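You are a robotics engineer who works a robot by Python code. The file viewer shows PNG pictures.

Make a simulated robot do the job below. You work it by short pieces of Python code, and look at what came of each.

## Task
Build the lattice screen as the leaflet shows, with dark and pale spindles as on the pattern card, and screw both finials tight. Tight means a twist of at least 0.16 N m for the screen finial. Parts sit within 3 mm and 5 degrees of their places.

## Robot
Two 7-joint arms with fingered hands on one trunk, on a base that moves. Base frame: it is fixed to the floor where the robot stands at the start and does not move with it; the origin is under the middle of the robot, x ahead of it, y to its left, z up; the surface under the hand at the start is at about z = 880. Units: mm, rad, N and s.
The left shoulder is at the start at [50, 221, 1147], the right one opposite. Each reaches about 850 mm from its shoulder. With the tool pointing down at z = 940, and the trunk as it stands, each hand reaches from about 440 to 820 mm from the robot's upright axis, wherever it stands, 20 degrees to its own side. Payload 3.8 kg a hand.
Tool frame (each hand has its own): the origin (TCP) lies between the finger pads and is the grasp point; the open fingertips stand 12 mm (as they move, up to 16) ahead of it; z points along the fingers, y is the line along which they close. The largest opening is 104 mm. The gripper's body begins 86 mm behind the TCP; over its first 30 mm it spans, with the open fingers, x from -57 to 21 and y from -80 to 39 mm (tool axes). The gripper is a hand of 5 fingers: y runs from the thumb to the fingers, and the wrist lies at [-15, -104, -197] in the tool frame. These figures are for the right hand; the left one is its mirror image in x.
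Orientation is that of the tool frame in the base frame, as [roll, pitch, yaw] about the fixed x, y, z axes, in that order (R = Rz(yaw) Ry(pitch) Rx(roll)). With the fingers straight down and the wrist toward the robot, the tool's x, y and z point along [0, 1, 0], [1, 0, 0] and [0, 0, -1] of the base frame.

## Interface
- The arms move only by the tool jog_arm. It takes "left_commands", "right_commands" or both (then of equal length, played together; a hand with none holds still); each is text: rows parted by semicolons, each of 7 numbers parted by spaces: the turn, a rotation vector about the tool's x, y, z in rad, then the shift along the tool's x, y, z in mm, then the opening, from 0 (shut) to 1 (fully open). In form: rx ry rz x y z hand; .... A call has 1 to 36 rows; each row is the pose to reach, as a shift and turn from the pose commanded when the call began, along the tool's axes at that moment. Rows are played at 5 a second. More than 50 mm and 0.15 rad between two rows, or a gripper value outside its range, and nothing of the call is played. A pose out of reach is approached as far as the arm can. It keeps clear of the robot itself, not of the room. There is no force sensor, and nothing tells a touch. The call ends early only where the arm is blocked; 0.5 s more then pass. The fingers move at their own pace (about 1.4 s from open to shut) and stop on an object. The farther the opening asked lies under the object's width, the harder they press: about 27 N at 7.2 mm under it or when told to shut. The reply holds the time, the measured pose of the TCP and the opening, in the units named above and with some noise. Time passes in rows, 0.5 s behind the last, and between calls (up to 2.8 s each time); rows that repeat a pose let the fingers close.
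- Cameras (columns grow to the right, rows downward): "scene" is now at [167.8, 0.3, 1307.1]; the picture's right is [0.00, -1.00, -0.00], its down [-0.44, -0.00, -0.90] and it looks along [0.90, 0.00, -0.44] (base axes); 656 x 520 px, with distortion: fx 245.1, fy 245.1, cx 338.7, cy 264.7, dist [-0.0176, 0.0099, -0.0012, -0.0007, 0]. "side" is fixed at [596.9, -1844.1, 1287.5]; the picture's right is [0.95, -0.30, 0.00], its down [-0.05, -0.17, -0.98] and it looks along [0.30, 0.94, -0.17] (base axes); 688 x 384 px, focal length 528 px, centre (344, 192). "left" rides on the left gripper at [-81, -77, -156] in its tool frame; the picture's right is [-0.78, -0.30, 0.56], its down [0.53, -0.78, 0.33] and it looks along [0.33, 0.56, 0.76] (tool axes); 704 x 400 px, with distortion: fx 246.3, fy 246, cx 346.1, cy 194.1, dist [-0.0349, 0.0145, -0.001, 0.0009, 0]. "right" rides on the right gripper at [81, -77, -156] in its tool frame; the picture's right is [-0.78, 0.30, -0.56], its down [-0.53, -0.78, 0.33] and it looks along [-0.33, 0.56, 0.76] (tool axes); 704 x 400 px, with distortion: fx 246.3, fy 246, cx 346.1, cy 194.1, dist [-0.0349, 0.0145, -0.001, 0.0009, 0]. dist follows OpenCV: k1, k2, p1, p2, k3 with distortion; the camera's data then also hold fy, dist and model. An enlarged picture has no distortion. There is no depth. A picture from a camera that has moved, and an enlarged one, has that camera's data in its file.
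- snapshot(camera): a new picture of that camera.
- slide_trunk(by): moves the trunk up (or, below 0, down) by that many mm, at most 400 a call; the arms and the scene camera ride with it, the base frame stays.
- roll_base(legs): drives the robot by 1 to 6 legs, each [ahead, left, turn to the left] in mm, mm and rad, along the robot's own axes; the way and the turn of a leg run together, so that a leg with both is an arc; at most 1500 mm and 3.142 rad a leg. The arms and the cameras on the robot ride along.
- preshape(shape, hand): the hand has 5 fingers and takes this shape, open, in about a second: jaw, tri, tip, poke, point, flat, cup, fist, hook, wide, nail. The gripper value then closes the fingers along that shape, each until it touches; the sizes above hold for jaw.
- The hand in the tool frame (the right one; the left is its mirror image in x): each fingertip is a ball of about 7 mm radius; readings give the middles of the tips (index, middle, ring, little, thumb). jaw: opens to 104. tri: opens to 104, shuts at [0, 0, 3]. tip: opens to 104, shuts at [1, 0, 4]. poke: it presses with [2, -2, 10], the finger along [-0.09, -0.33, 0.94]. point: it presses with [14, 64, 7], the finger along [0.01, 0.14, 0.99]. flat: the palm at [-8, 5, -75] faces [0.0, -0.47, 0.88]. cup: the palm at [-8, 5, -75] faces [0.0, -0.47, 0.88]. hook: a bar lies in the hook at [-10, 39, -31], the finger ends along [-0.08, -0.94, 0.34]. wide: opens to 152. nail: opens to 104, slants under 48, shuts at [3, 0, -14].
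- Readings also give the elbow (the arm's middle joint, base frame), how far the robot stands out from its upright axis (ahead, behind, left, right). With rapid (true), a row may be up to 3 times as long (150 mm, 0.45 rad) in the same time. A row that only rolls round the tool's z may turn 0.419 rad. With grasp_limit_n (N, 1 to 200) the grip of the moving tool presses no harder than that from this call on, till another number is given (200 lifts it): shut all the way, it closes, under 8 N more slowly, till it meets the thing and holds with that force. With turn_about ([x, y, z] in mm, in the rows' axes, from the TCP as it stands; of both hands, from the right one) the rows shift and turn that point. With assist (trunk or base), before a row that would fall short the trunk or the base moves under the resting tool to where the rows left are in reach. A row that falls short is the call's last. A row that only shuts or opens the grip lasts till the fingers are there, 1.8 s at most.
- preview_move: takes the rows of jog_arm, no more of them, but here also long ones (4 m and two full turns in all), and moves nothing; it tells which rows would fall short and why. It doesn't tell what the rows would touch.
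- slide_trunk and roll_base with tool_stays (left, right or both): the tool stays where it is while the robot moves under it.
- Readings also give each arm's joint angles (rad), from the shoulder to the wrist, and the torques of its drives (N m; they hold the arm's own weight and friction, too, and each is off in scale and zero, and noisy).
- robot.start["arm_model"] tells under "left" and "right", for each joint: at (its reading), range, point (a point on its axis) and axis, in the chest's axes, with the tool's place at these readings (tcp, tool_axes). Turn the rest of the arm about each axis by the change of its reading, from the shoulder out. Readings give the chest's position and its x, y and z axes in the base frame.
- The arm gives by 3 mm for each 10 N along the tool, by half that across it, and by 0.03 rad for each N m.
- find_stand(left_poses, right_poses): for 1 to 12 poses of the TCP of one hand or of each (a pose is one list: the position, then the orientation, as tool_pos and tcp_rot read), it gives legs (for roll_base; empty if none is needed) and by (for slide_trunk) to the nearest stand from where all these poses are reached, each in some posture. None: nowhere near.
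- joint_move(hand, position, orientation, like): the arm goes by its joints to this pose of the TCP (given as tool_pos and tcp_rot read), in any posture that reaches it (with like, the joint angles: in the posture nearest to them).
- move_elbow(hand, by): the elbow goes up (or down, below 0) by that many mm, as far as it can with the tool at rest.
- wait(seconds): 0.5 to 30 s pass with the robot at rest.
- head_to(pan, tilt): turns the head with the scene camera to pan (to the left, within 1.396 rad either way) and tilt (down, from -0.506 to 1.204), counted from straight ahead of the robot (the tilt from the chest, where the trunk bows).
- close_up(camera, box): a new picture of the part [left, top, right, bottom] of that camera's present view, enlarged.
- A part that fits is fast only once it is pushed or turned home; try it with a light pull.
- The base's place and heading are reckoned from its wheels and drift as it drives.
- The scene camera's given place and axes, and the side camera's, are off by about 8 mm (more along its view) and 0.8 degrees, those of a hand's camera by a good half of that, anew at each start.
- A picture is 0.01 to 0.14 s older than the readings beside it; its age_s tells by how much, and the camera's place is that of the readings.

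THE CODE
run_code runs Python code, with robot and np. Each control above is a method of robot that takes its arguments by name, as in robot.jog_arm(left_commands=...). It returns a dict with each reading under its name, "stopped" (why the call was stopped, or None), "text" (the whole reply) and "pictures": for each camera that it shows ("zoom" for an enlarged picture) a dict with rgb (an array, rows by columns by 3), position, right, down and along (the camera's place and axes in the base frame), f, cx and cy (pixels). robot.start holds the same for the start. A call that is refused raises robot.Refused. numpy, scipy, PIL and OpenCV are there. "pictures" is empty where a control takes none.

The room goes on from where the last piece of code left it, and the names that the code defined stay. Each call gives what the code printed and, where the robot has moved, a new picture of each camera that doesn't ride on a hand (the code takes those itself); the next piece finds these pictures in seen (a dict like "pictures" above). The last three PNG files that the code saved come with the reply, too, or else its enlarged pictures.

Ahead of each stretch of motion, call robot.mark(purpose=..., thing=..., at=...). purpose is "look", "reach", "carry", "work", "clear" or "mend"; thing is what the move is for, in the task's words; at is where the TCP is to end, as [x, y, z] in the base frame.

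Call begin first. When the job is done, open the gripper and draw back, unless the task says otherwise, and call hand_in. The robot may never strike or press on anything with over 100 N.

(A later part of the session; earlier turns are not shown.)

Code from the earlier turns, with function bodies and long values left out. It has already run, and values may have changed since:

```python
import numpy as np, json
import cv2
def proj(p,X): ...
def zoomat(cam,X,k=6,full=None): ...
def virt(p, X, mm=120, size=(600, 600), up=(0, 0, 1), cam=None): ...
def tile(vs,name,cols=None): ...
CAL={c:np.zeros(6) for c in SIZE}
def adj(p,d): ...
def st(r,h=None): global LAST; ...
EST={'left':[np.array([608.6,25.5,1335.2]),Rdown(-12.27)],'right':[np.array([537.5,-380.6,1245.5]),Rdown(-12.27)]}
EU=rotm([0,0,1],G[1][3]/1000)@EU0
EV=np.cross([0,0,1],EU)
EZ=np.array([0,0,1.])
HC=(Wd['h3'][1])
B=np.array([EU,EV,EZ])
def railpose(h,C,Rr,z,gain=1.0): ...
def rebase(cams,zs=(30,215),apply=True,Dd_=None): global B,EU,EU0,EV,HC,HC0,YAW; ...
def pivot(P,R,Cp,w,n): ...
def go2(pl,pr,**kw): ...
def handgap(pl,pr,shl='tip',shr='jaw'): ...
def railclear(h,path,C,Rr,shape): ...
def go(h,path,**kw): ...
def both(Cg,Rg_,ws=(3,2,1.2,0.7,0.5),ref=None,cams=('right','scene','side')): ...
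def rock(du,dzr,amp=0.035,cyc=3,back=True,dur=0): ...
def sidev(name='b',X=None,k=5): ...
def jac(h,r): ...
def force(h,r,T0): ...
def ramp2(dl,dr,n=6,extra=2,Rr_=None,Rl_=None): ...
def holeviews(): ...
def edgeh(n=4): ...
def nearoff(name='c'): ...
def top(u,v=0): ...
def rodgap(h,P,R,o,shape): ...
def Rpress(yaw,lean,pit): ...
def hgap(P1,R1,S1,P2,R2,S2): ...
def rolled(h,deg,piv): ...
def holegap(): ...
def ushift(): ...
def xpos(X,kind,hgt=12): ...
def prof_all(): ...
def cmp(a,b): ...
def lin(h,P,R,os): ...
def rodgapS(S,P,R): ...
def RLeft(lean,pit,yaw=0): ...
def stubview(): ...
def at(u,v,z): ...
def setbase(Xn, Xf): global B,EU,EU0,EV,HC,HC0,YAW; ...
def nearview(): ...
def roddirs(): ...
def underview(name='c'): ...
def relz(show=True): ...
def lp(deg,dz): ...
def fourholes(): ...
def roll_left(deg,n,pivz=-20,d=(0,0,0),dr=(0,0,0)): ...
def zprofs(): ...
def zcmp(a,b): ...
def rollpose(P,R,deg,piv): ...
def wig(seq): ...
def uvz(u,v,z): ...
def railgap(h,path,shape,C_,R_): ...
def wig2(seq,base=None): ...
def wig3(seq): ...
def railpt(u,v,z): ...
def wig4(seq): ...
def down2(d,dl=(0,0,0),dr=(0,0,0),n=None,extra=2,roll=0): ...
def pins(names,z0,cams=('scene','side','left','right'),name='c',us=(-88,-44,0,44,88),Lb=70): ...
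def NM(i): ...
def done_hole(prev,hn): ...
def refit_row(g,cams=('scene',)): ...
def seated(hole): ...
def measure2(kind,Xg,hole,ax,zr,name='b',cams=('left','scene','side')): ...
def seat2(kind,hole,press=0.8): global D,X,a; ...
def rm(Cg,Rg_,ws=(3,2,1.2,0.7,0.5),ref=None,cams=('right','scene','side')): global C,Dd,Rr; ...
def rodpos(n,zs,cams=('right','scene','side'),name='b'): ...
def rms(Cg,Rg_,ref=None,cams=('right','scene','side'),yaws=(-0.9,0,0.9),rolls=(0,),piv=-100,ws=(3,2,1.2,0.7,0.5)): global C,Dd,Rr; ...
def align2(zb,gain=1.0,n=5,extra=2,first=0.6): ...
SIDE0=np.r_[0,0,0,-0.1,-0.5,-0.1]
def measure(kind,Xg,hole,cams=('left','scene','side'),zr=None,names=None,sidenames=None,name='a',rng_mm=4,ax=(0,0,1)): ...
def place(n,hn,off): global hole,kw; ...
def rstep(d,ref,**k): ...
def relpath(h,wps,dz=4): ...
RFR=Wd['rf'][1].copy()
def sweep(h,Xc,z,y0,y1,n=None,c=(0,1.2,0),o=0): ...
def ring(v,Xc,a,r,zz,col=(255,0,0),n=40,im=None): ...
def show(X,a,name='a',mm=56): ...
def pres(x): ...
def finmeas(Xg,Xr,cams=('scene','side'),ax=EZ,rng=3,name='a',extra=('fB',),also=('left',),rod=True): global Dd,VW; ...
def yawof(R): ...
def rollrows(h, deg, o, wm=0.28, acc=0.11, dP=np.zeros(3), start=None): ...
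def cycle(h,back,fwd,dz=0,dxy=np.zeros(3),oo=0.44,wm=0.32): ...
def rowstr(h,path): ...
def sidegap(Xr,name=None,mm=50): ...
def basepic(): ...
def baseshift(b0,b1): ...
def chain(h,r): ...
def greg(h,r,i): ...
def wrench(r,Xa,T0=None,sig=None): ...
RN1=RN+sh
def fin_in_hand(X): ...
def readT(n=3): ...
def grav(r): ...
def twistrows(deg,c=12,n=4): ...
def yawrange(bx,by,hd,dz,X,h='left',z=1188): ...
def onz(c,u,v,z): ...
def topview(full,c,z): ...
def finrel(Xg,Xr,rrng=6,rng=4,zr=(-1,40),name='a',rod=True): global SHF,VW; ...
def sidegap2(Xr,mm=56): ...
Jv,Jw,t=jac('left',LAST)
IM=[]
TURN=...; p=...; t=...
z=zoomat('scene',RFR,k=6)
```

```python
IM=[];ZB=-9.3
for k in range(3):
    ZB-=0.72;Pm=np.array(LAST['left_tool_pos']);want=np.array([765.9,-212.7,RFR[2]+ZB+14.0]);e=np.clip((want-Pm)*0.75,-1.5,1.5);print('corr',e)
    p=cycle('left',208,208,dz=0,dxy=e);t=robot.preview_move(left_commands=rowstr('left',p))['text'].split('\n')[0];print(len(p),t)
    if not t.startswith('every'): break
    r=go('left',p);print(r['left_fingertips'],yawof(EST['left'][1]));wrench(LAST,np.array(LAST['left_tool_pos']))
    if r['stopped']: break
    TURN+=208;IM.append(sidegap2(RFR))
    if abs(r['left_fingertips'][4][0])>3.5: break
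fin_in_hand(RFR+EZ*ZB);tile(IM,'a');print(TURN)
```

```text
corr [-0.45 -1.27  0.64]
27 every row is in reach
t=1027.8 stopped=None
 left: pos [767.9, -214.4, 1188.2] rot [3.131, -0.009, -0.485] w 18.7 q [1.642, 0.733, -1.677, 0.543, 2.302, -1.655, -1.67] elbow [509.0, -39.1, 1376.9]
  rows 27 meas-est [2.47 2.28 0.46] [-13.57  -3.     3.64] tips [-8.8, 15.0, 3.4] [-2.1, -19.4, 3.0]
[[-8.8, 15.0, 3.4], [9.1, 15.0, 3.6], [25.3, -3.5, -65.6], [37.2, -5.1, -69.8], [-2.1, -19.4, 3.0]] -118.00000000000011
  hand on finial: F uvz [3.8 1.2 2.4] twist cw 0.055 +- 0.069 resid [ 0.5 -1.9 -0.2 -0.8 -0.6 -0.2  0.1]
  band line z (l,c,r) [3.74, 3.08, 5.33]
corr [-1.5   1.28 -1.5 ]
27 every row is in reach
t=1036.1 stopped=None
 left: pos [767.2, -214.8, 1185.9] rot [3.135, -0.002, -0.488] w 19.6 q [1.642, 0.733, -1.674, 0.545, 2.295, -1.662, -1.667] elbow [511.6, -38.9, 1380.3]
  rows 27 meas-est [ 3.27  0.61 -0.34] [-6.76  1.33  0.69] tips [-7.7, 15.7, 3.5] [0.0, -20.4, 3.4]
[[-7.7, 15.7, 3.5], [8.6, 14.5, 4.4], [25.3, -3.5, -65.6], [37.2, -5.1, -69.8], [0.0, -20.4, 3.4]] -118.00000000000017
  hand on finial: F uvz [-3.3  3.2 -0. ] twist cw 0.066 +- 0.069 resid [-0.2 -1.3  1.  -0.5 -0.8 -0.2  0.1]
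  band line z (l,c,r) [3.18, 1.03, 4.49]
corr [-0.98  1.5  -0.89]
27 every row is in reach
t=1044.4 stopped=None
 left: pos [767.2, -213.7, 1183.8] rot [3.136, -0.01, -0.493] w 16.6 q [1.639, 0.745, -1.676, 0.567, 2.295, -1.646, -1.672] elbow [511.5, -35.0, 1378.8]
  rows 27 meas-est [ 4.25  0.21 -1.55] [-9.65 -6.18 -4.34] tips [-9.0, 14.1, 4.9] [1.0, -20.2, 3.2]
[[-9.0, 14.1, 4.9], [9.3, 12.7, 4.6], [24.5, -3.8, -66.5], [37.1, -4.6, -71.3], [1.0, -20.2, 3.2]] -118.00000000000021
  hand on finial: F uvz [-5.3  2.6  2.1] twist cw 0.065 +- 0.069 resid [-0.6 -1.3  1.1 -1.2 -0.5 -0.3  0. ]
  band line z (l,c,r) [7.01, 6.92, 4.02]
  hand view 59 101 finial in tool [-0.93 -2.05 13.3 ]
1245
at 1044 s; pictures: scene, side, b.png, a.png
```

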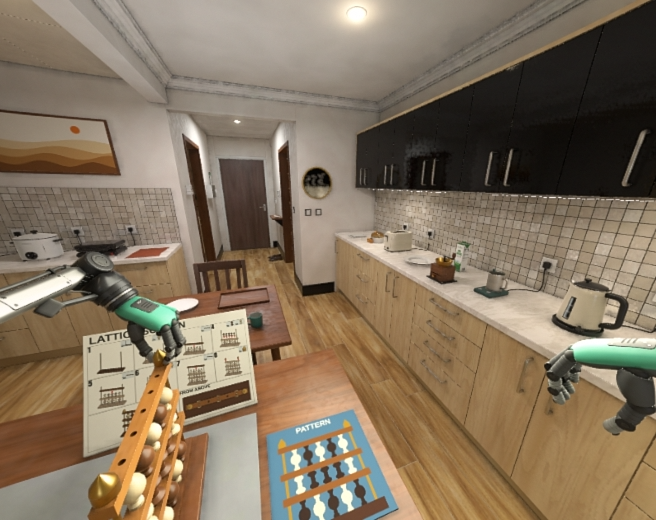

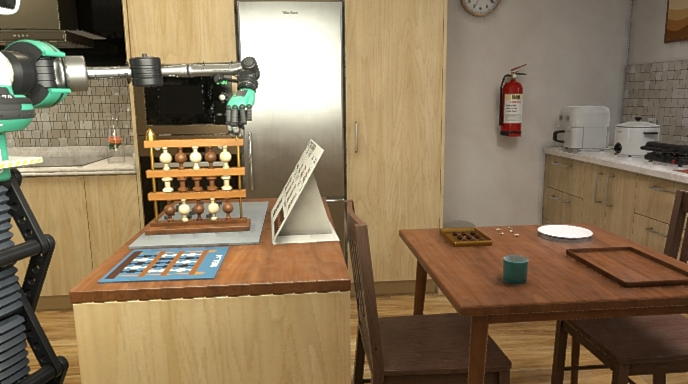

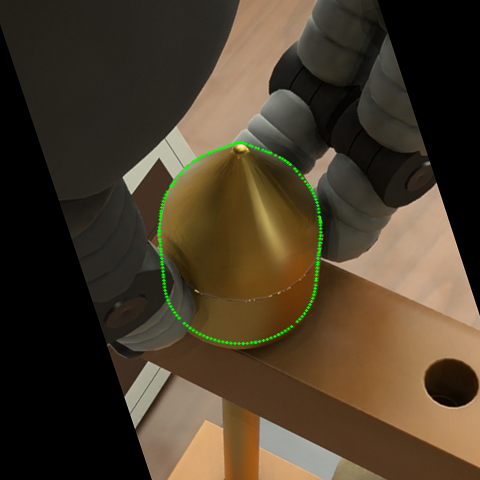

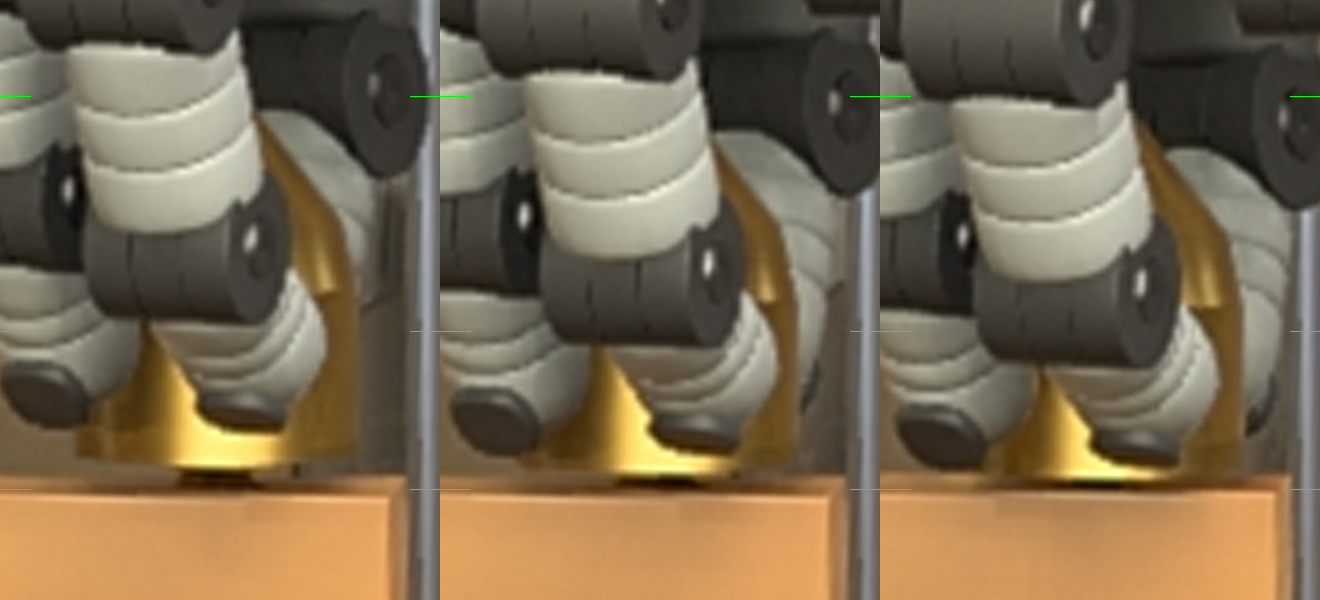

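```python
p=cycle('left',208,0,dz=-0.6,dxy=np.array([1.6,-1.8,0]))[:-1];r=go('left',p);print(r['left_fingertips'],yawof(EST['left'][1]))
ft=fin_in_hand(RFR-EZ*11.2)
def prof(Xr,name):
    z=zoomat('side',Xr,k=6);c=adj(z,CAL['side']+SIDE0);v=virt(z,Xr+EZ*0,44,(640,720),cam=c);return v['rgb']
tile([prof(RN1,'n'),prof(RFR,'f')],'a');sidegap2(RN1);sidegap2(RFR)
X,a=finrel(RFR-EZ*11.2,RFR,rng=2,rod=False,zr=(3,40),name='c')
```

```text
t=1048.5 stopped=None
 left: pos [765.5, -212.5, 1186.1] rot [-3.138, -0.002, -3.135] w 47.0 q [1.787, 0.52, -1.988, 0.843, 1.464, -1.936, 2.328] elbow [505.8, -99.5, 1406.0]
  rows 12 meas-est [0.95 3.21 0.15] [-3.6   1.99  6.6 ] tips [-8.6, 29.7, 3.8] [-0.3, -30.7, 3.4]
[[-8.6, 29.7, 3.8], [9.2, 30.2, 2.5], [25.4, -7.5, -55.8], [37.1, -9.8, -61.6], [-0.3, -30.7, 3.4]] 89.99999999999973
  hand view 69 106 finial in tool [-0.66  3.39 14.06]
  band line z (l,c,r) [2.05, 1.87, 2.24]
  band line z (l,c,r) [4.11, 5.42, 5.7]
  fin 64 162 bottom-rodtop u,v,z [  0.98  -0.01 -13.28] tilt [-5.07 -0.12]
at 1048 s; pictures: scene, side, b.png, a.png, c.png
```

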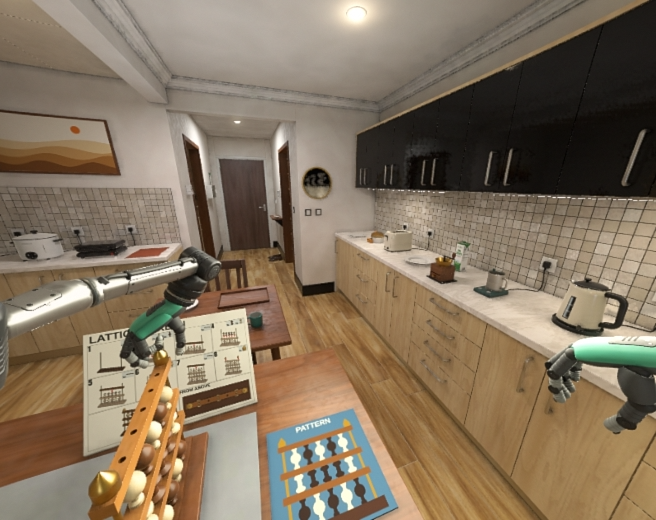

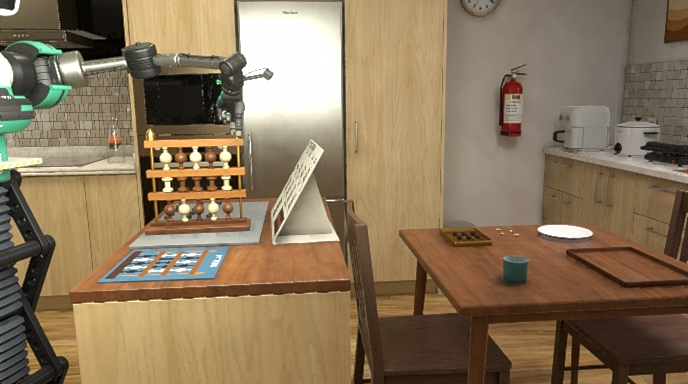

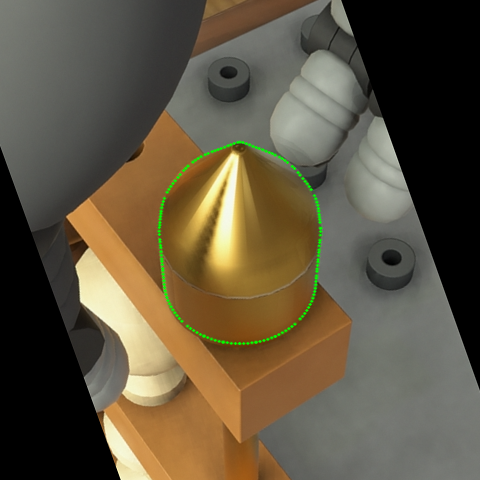

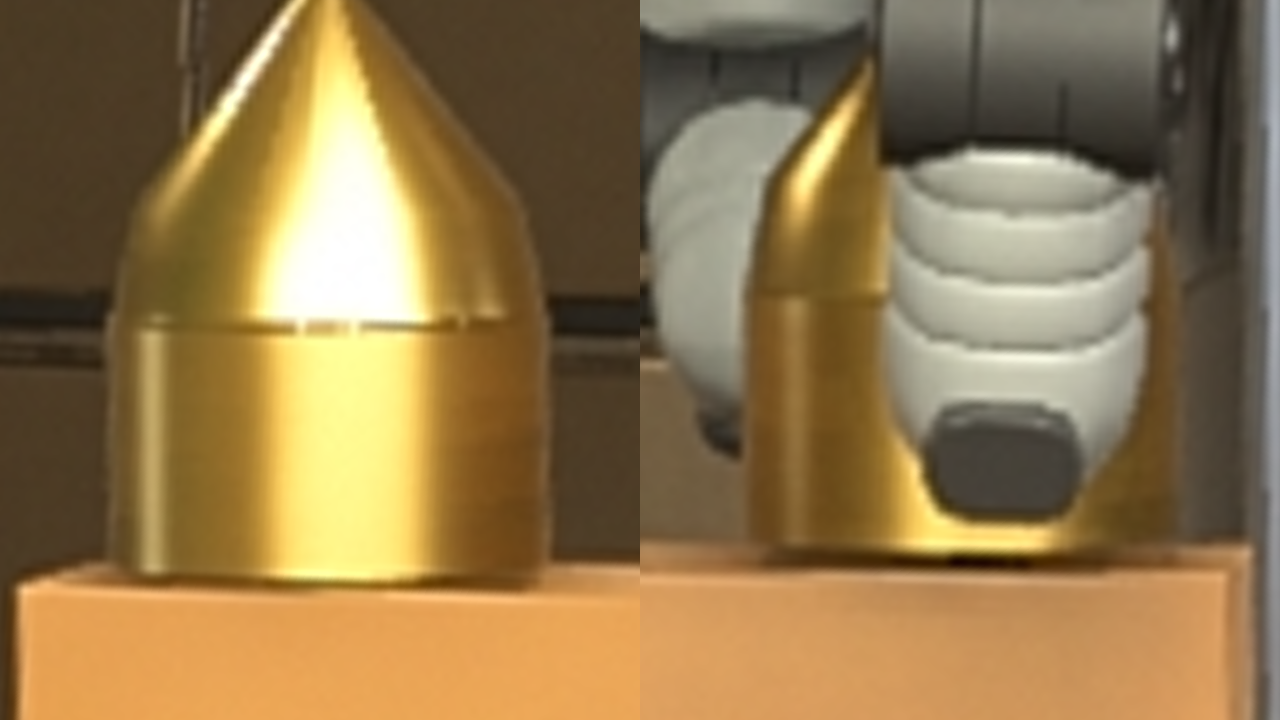

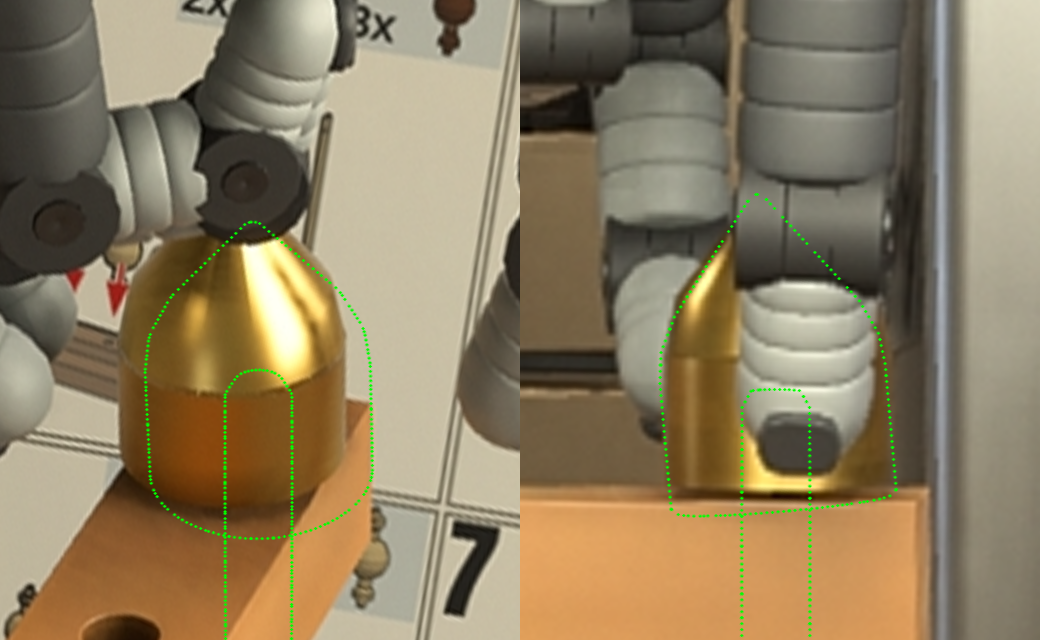

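```python
P,R=EST['left'];P2=P+R@[ft[0]*0.9,(ft[1]-0.4)*0.9,0]+EZ*0.2
r=go('left',[(P2,R,0.40),(P2,R,0.36),(P2,R,0.0)]+rollrows('left',95,0.0,wm=0.22,start=(P2,R)),grasp_limit_n=16);TURN+=95
def tw():
    x=wrench(LAST,np.array(LAST['left_tool_pos']));print('   yaw',round(yawof(EST['left'][1])),'thumb',LAST['left_fingertips'][4],'q7 resid',round(LAST['left_joint torques'][6]-grav(LAST)[6],2));return -x[5]
t_=tw();IM=[prof(RFR,'f')]
while t_<0.14 and yawof(EST['left'][1])>-70 and not r['stopped']:
    r=go('left',rollrows('left',25,0.0,wm=0.2));TURN+=25;t_=tw()
IM.append(prof(RFR,'f'));tile(IM,'a');fin_in_hand(RFR+EV*3-EZ*12)
```

```text
t=1052.2 stopped=None
 left: pos [767.0, -210.5, 1184.4] rot [3.14, 0.001, 1.481] w 20.7 q [1.962, 1.145, -2.002, 1.67, 1.152, -1.131, 1.096] elbow [470.0, 79.9, 1404.3]
  rows 12 meas-est [ 1.85  2.51 -1.75] [-1.14 -1.5  -2.53] tips [-8.5, 16.0, 4.2] [-0.4, -18.0, 1.7]
  hand on finial: F uvz [-1.7 -1.1  1.3] twist cw 0.06 +- 0.07 resid [-0.2 -0.   0.1  0.2 -0.2 -0.1  0. ]
   yaw -5 thumb [-0.4, -18.0, 1.7] q7 resid -0.03
t=1053.2 stopped=None
 left: pos [766.9, -210.8, 1184.3] rot [3.137, -0.003, 1.047] w 21.0 q [1.955, 1.218, -1.99, 1.625, 1.389, -0.918, 0.515] elbow [459.4, 95.2, 1402.4]
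  rows 4 meas-est [ 1.75  2.21 -1.85] [ 0.3  -5.48 -0.2 ] tips [-8.5, 16.0, 4.2] [-0.4, -18.0, 1.7]
  hand on finial: F uvz [-1.9 -1.2  1.1] twist cw 0.06 +- 0.074 resid [ 0.   0.8 -0.1 -0.7  0.8  0.4 -0.1]
   yaw -30 thumb [-0.4, -18.0, 1.7] q7 resid 0.02
t=1054.3 stopped=None
 left: pos [766.9, -210.9, 1184.3] rot [-3.14, 0.004, 0.614] w 20.9 q [1.854, 1.208, -1.883, 1.456, 1.812, -0.901, -0.225] elbow [462.2, 91.8, 1390.1]
  rows 4 meas-est [ 1.75  2.11 -1.85] [-1.    4.19  3.13] tips [-7.5, 15.8, 4.2] [-0.4, -18.0, 1.7]
  hand on finial: F uvz [-2.6 -0.3  2. ] twist cw 0.029 +- 0.075 resid [-0.6 -0.8  0.3 -1.4  0.7 -0.3 -0.1]
   yaw -55 thumb [-0.4, -18.0, 1.7] q7 resid 0.05
t=1055.6 stopped=None
 left: pos [767.1, -210.9, 1184.5] rot [-3.141, 0.003, 0.178] w 20.4 q [1.752, 1.103, -1.777, 1.197, 2.145, -1.108, -0.878] elbow [478.2, 67.1, 1383.6]
  rows 4 meas-est [ 1.95  2.11 -1.65] [0.06 3.06 3.47] tips [-7.5, 15.8, 4.2] [-1.2, -19.2, 2.0]
  hand on finial: F uvz [-2.4  0.1  2.4] twist cw -0.035 +- 0.072 resid [-0.1 -1.  -0.  -1.   0.2 -0.3 -0. ]
   yaw -80 thumb [-1.2, -19.2, 2.0] q7 resid 0.12
  hand view 71 99 finial in tool [-0.12 -0.09 14.16]
at 1056 s; pictures: scene, side, a.png, b.png
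```

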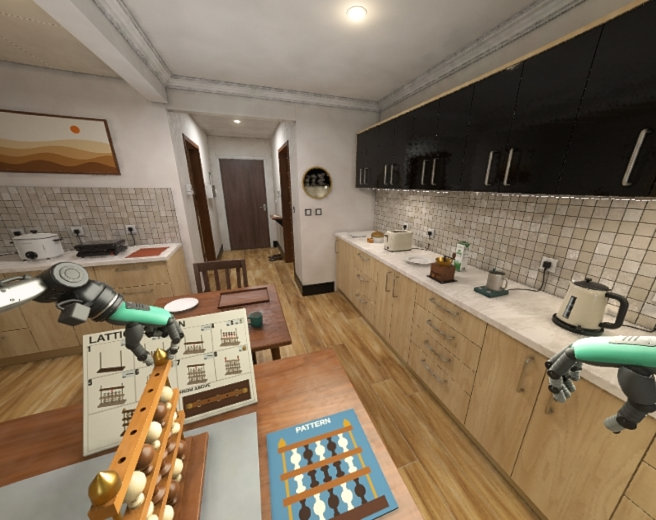

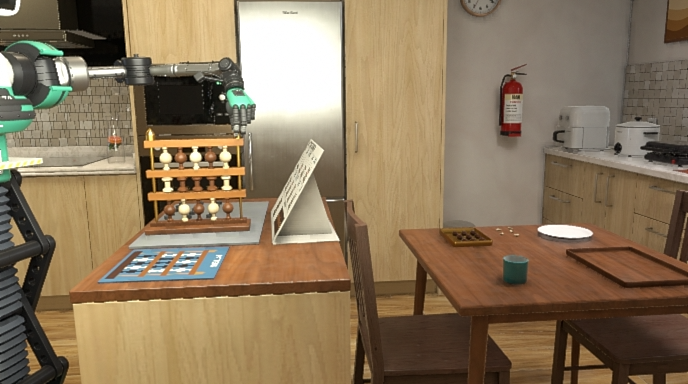

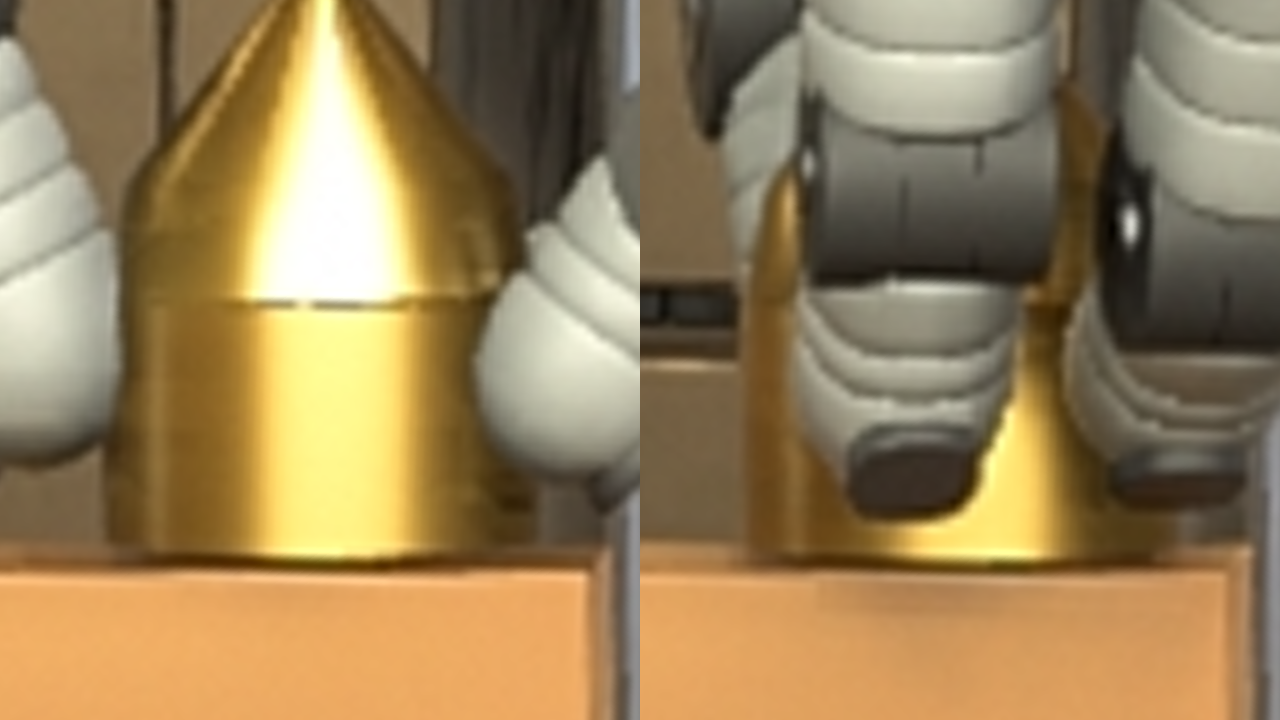

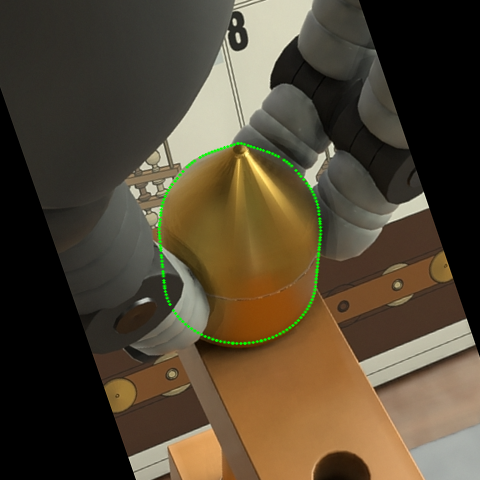

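```python
while t_<0.14 and yawof(EST['left'][1])>-110 and not r['stopped']:
    r=go('left',rollrows('left',19,0.0,wm=0.2));TURN+=19;t_=tw()
tile([prof(RN1,'n'),prof(RFR,'f')],'a');print(TURN)
```

```text
t=1056.6 stopped=None
 left: pos [767.0, -211.0, 1184.4] rot [3.135, -0.001, -0.152] w 20.4 q [1.712, 0.962, -1.752, 0.934, 2.295, -1.351, -1.286] elbow [496.3, 29.1, 1380.4]
  rows 3 meas-est [ 1.85  2.01 -1.75] [-6.67  0.03  5.08] tips [-7.5, 15.8, 4.2] [-1.2, -19.2, 2.0]
  hand on finial: F uvz [-1.9  0.7  1.6] twist cw -0.032 +- 0.07 resid [-0.2 -1.3 -0.1 -1.5  0.2 -0.3 -0. ]
   yaw -99 thumb [-1.2, -19.2, 2.0] q7 resid 0.1
t=1057.7 stopped=None
 left: pos [766.8, -210.9, 1184.4] rot [3.137, -0.004, -0.486] w 19.8 q [1.653, 0.747, -1.696, 0.562, 2.311, -1.653, -1.667] elbow [508.2, -34.8, 1376.1]
  rows 3 meas-est [ 1.65  2.11 -1.75] [-5.93 -1.38  2.68] tips [-9.7, 15.0, 4.4] [-1.2, -19.2, 2.0]
  hand on finial: F uvz [-0.9  1.8  1.7] twist cw 0.005 +- 0.069 resid [ 0.9 -1.9 -0.2 -0.1 -1.  -0.2  0.2]
   yaw -118 thumb [-1.2, -19.2, 2.0] q7 resid 0.06
1453
at 1058 s; pictures: scene, side, a.png
```

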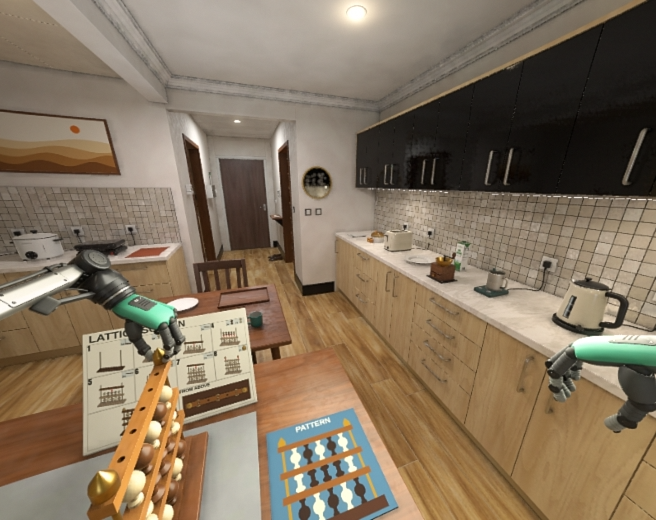

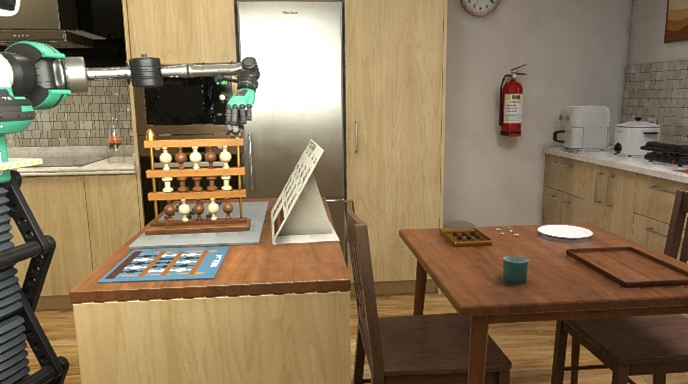

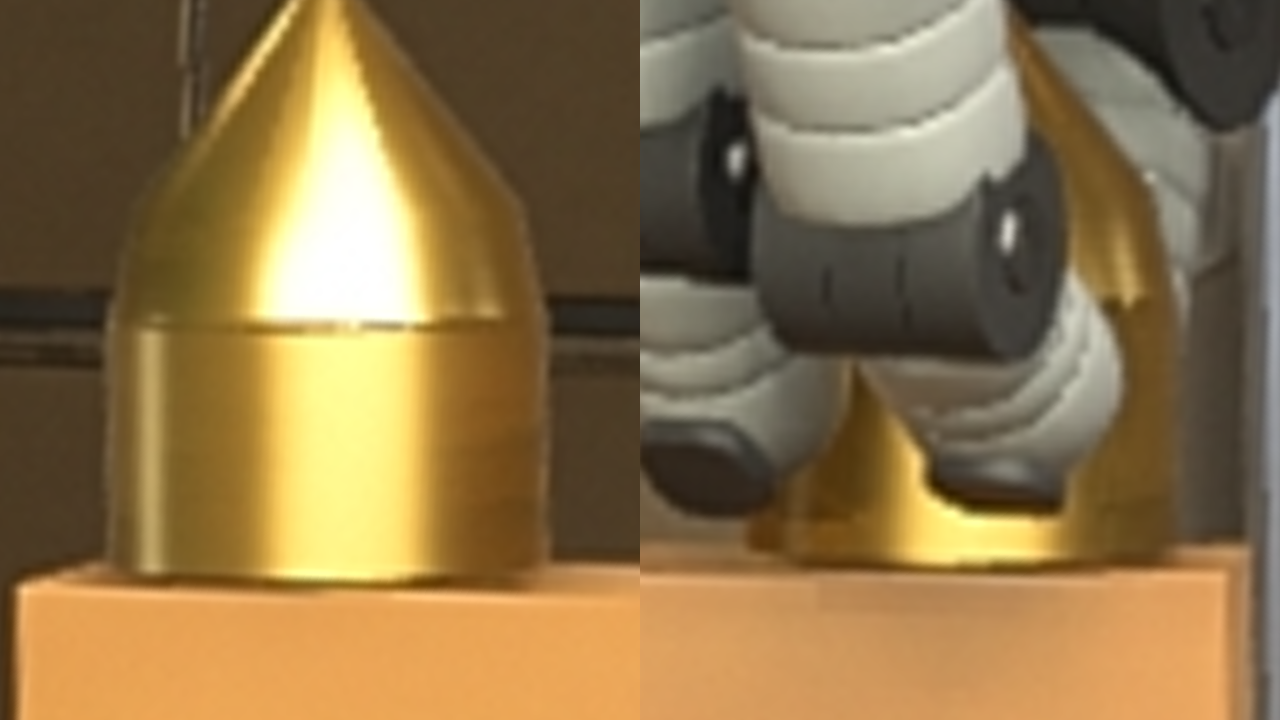

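```python
ims=[]
for u_ in(-96,0,96):
    Xc=HC+EU*u_+EZ*232;z=zoomat('side',Xc,k=6);c=adj(z,CAL['side']+SIDE0);ims.append(virt(z,Xc,60,(500,600),cam=c)['rgb'])
tile(ims,'a')
rms(HC+EZ*250,B.T,yaws=(0.7,1.4),piv=-128,ref=HC[2]+230,cams=('side',),ws=(5,3,2,1.2,0.7,0.5)) if False else None
```

```text
at 1058 s; pictures: a.png
```

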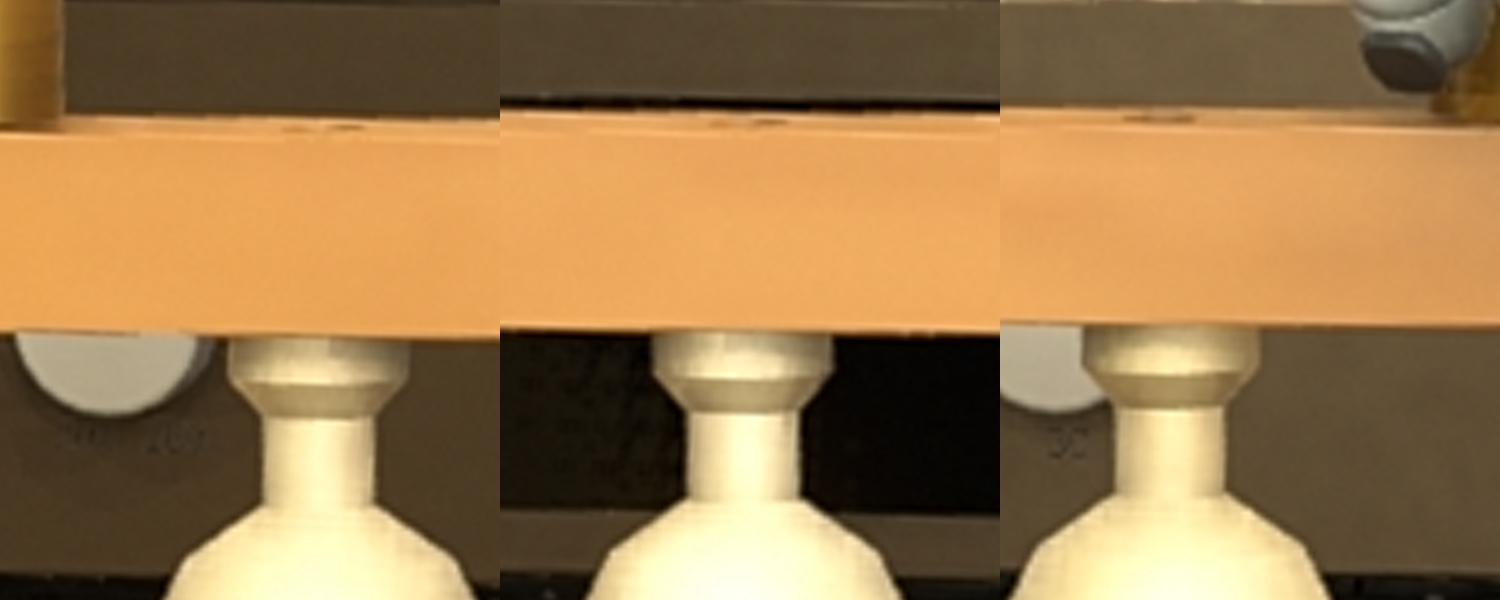

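```python
p=cycle('left',205,0,dz=0.0);p=p[:-1]+[(p[-1][0],p[-1][1],0.38),p[-1]];p+=rollrows('left',30,0.0,wm=0.2,start=(p[-1][0],p[-1][1]))
r=go('left',p);TURN+=30;t_=tw()
while t_<0.13 and yawof(EST['left'][1])>-85 and not r['stopped']:
    r=go('left',rollrows('left',30,0.0,wm=0.2));TURN+=30;t_=tw()
tile([prof(RN1,'n'),prof(RFR,'f')],'a');print(TURN,LAST['left_fingertips']);fin_in_hand(RFR+EV*3-EZ*12.3)
```

```text
t=1064.4 stopped=None
 left: pos [765.1, -209.6, 1184.8] rot [-3.141, 0.0, 2.571] w 20.0 q [1.909, 0.75, -2.037, 1.307, 1.29, -1.71, 2.028] elbow [504.1, -28.5, 1423.9]
  rows 18 meas-est [-0.05  3.41 -1.35] [-0.5   0.32  5.37] tips [-7.8, 17.8, 3.5] [-4.0, -16.6, 3.7]
  hand on finial: F uvz [5.1 0.4 1.1] twist cw 0.159 +- 0.071 resid [-1.  -0.9  0.4  0.4 -0.7 -0.4  0.1]
   yaw 57 thumb [-4.0, -16.6, 3.7] q7 resid 0.07
1483 [[-7.8, 17.8, 3.5], [9.7, 15.8, 3.6], [24.5, -6.2, -65.2], [37.3, -6.4, -69.7], [-4.0, -16.6, 3.7]]
  hand view 63 100 finial in tool [-0.85  1.74 15.69]
at 1064 s; pictures: scene, side, a.png, b.png
```

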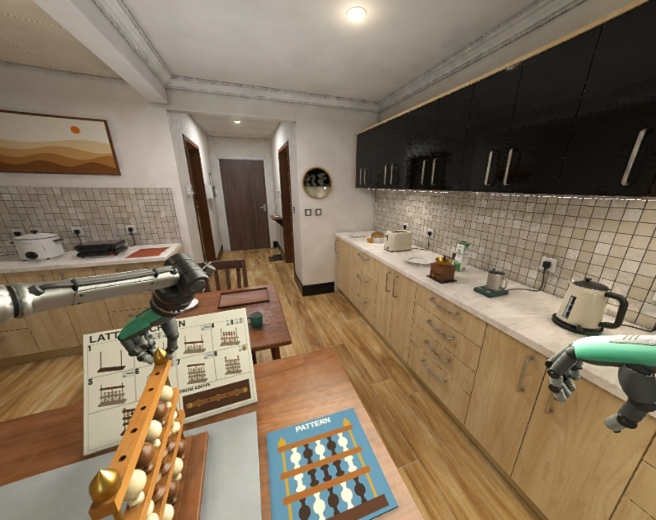

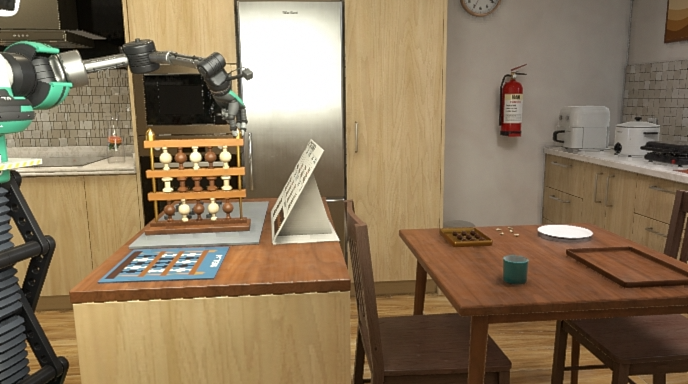

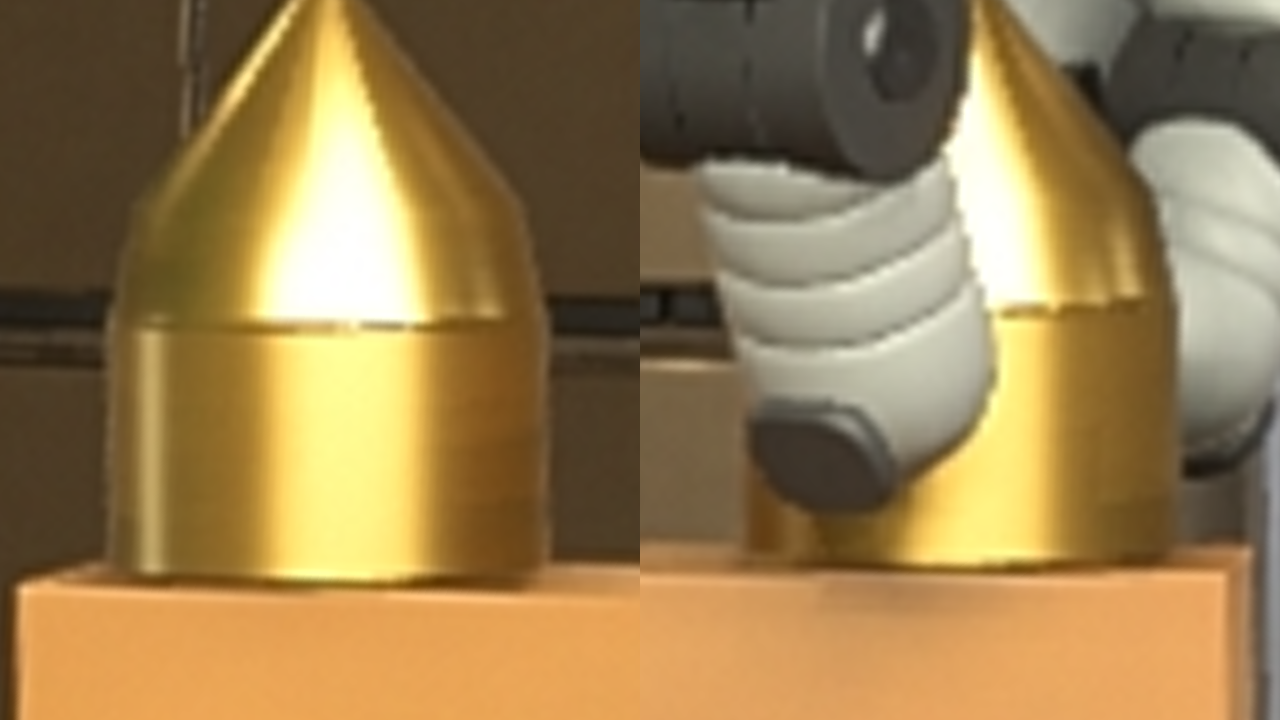

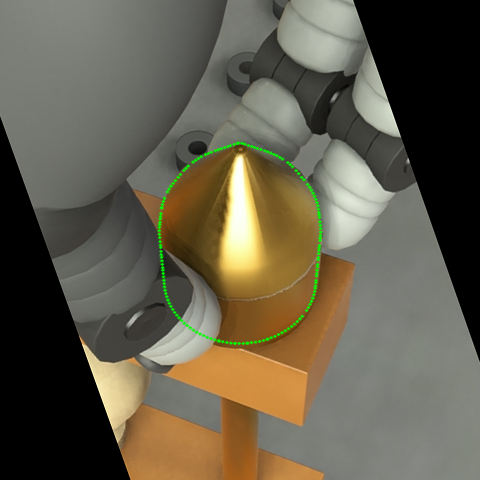

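```python
r=go('left',twistrows(14,c=9,n=3),grasp_limit_n=20);TURN+=14;T1=readT(2);wrench(dict(LAST,**{'left_joint torques':T1}),np.array(LAST['left_tool_pos']));print((T1-grav(LAST)).round(2))
tile([prof(RN1,'n'),prof(RFR,'f')],'a');fin_in_hand(RFR+EV*3-EZ*12.3)
```

```text
t=1065.5 stopped=None
 left: pos [764.8, -208.7, 1184.9] rot [-3.139, 0.004, 2.327] w 18.9 q [1.939, 0.855, -2.035, 1.452, 1.211, -1.602, 1.868] elbow [496.7, 4.9, 1423.3]
  rows 3 meas-est [ 1.33  2.9  -1.25] [-4.69 -0.85  5.71] tips [-8.8, 16.8, 4.6] [-4.0, -16.6, 3.7]
  T [16.59 -2.62  7.68 -1.63 -1.16 -0.01 -0.15] sd [0.93 0.29 0.18 0.09 0.18 0.01 0.02] q7 [-0.13 -0.17] tips [[-8.8, 16.8, 4.6], [10.2, 13.6, 3.0], [-3.7, -17.0, 3.2]]
  hand on finial: F uvz [2.1 1.5 1.4] twist cw 0.244 +- 0.07 resid [-0.3 -1.6 -0.2 -0.5 -0.2 -0.3 -0. ]
[ 0.82 -0.57  0.15 -0.92 -0.72  0.07 -0.14]
  hand view 58 95 finial in tool [-2.36  0.88 14.27]
at 1066 s; pictures: scene, side, a.png, b.png
```

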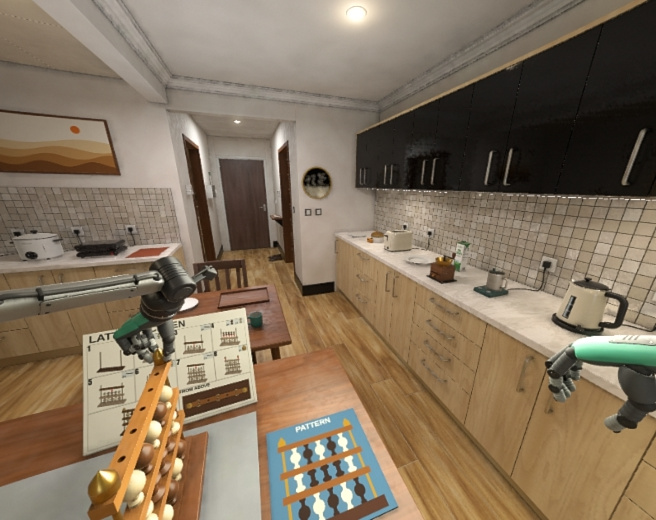

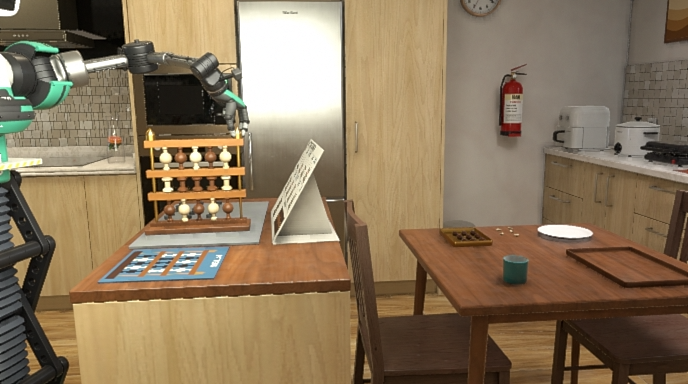

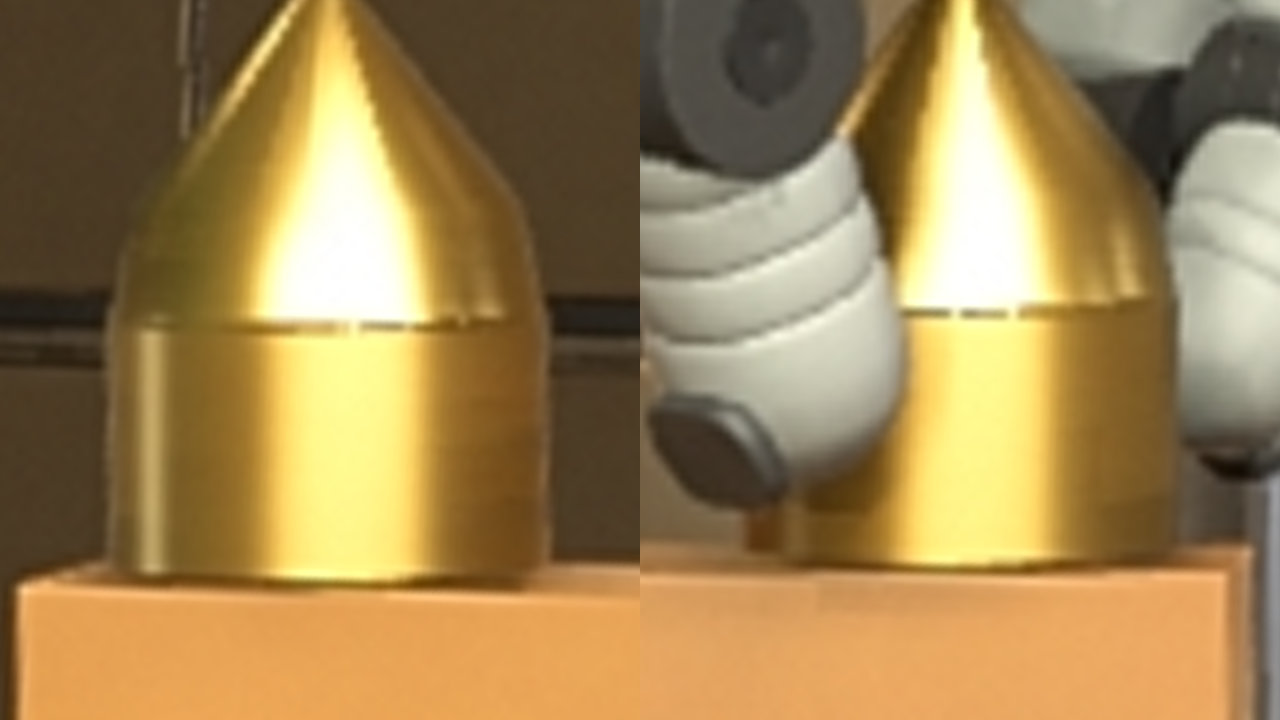

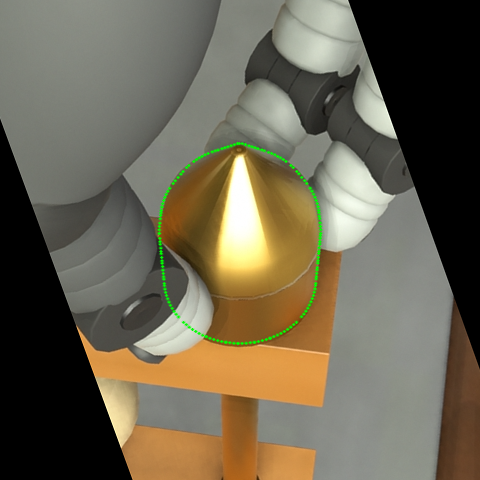

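```python
r=go('left',twistrows(12,c=4,n=3));TURN+=12;T1=readT(2);wrench(dict(LAST,**{'left_joint torques':T1}),np.array(LAST['left_tool_pos']));print((T1-grav(LAST)).round(2))
tile([prof(RN1,'n'),prof(RFR,'f')],'a');fin_in_hand(RFR+EV*3-EZ*12.3)
```

```text
t=1067.2 stopped=None
 left: pos [767.4, -206.4, 1186.7] rot [3.134, 0.003, 2.115] w 8.9 q [1.99, 0.934, -2.07, 1.553, 1.164, -1.485, 1.712] elbow [492.4, 27.7, 1424.0]
  rows 3 meas-est [4.43 4.54 0.55] [ 1.35 -8.05  3.16] tips [-9.5, 10.0, 2.8] [6.1, 1.2, -3.0]
  T [14.31 -4.87  8.14  1.21  0.53  0.17 -0.16] sd [0.08 0.01 0.03 0.08 0.05 0.01 0.02] q7 [-0.18 -0.14] tips [[-9.0, 8.3, 2.8], [9.8, 10.2, 3.8], [4.1, 3.0, -2.5]]
  hand on finial: F uvz [-4.1 -3.3 -0.4] twist cw 0.074 +- 0.07 resid [ 0.4 -1.  -0.5 -0.2  0.  -0.1 -0. ]
[-0.45 -2.15  0.24  1.89  1.03  0.14 -0.15]
  hand view 29 65 finial in tool [-6.16 -3.55 15.72]
at 1068 s; pictures: scene, side, a.png, b.png
```

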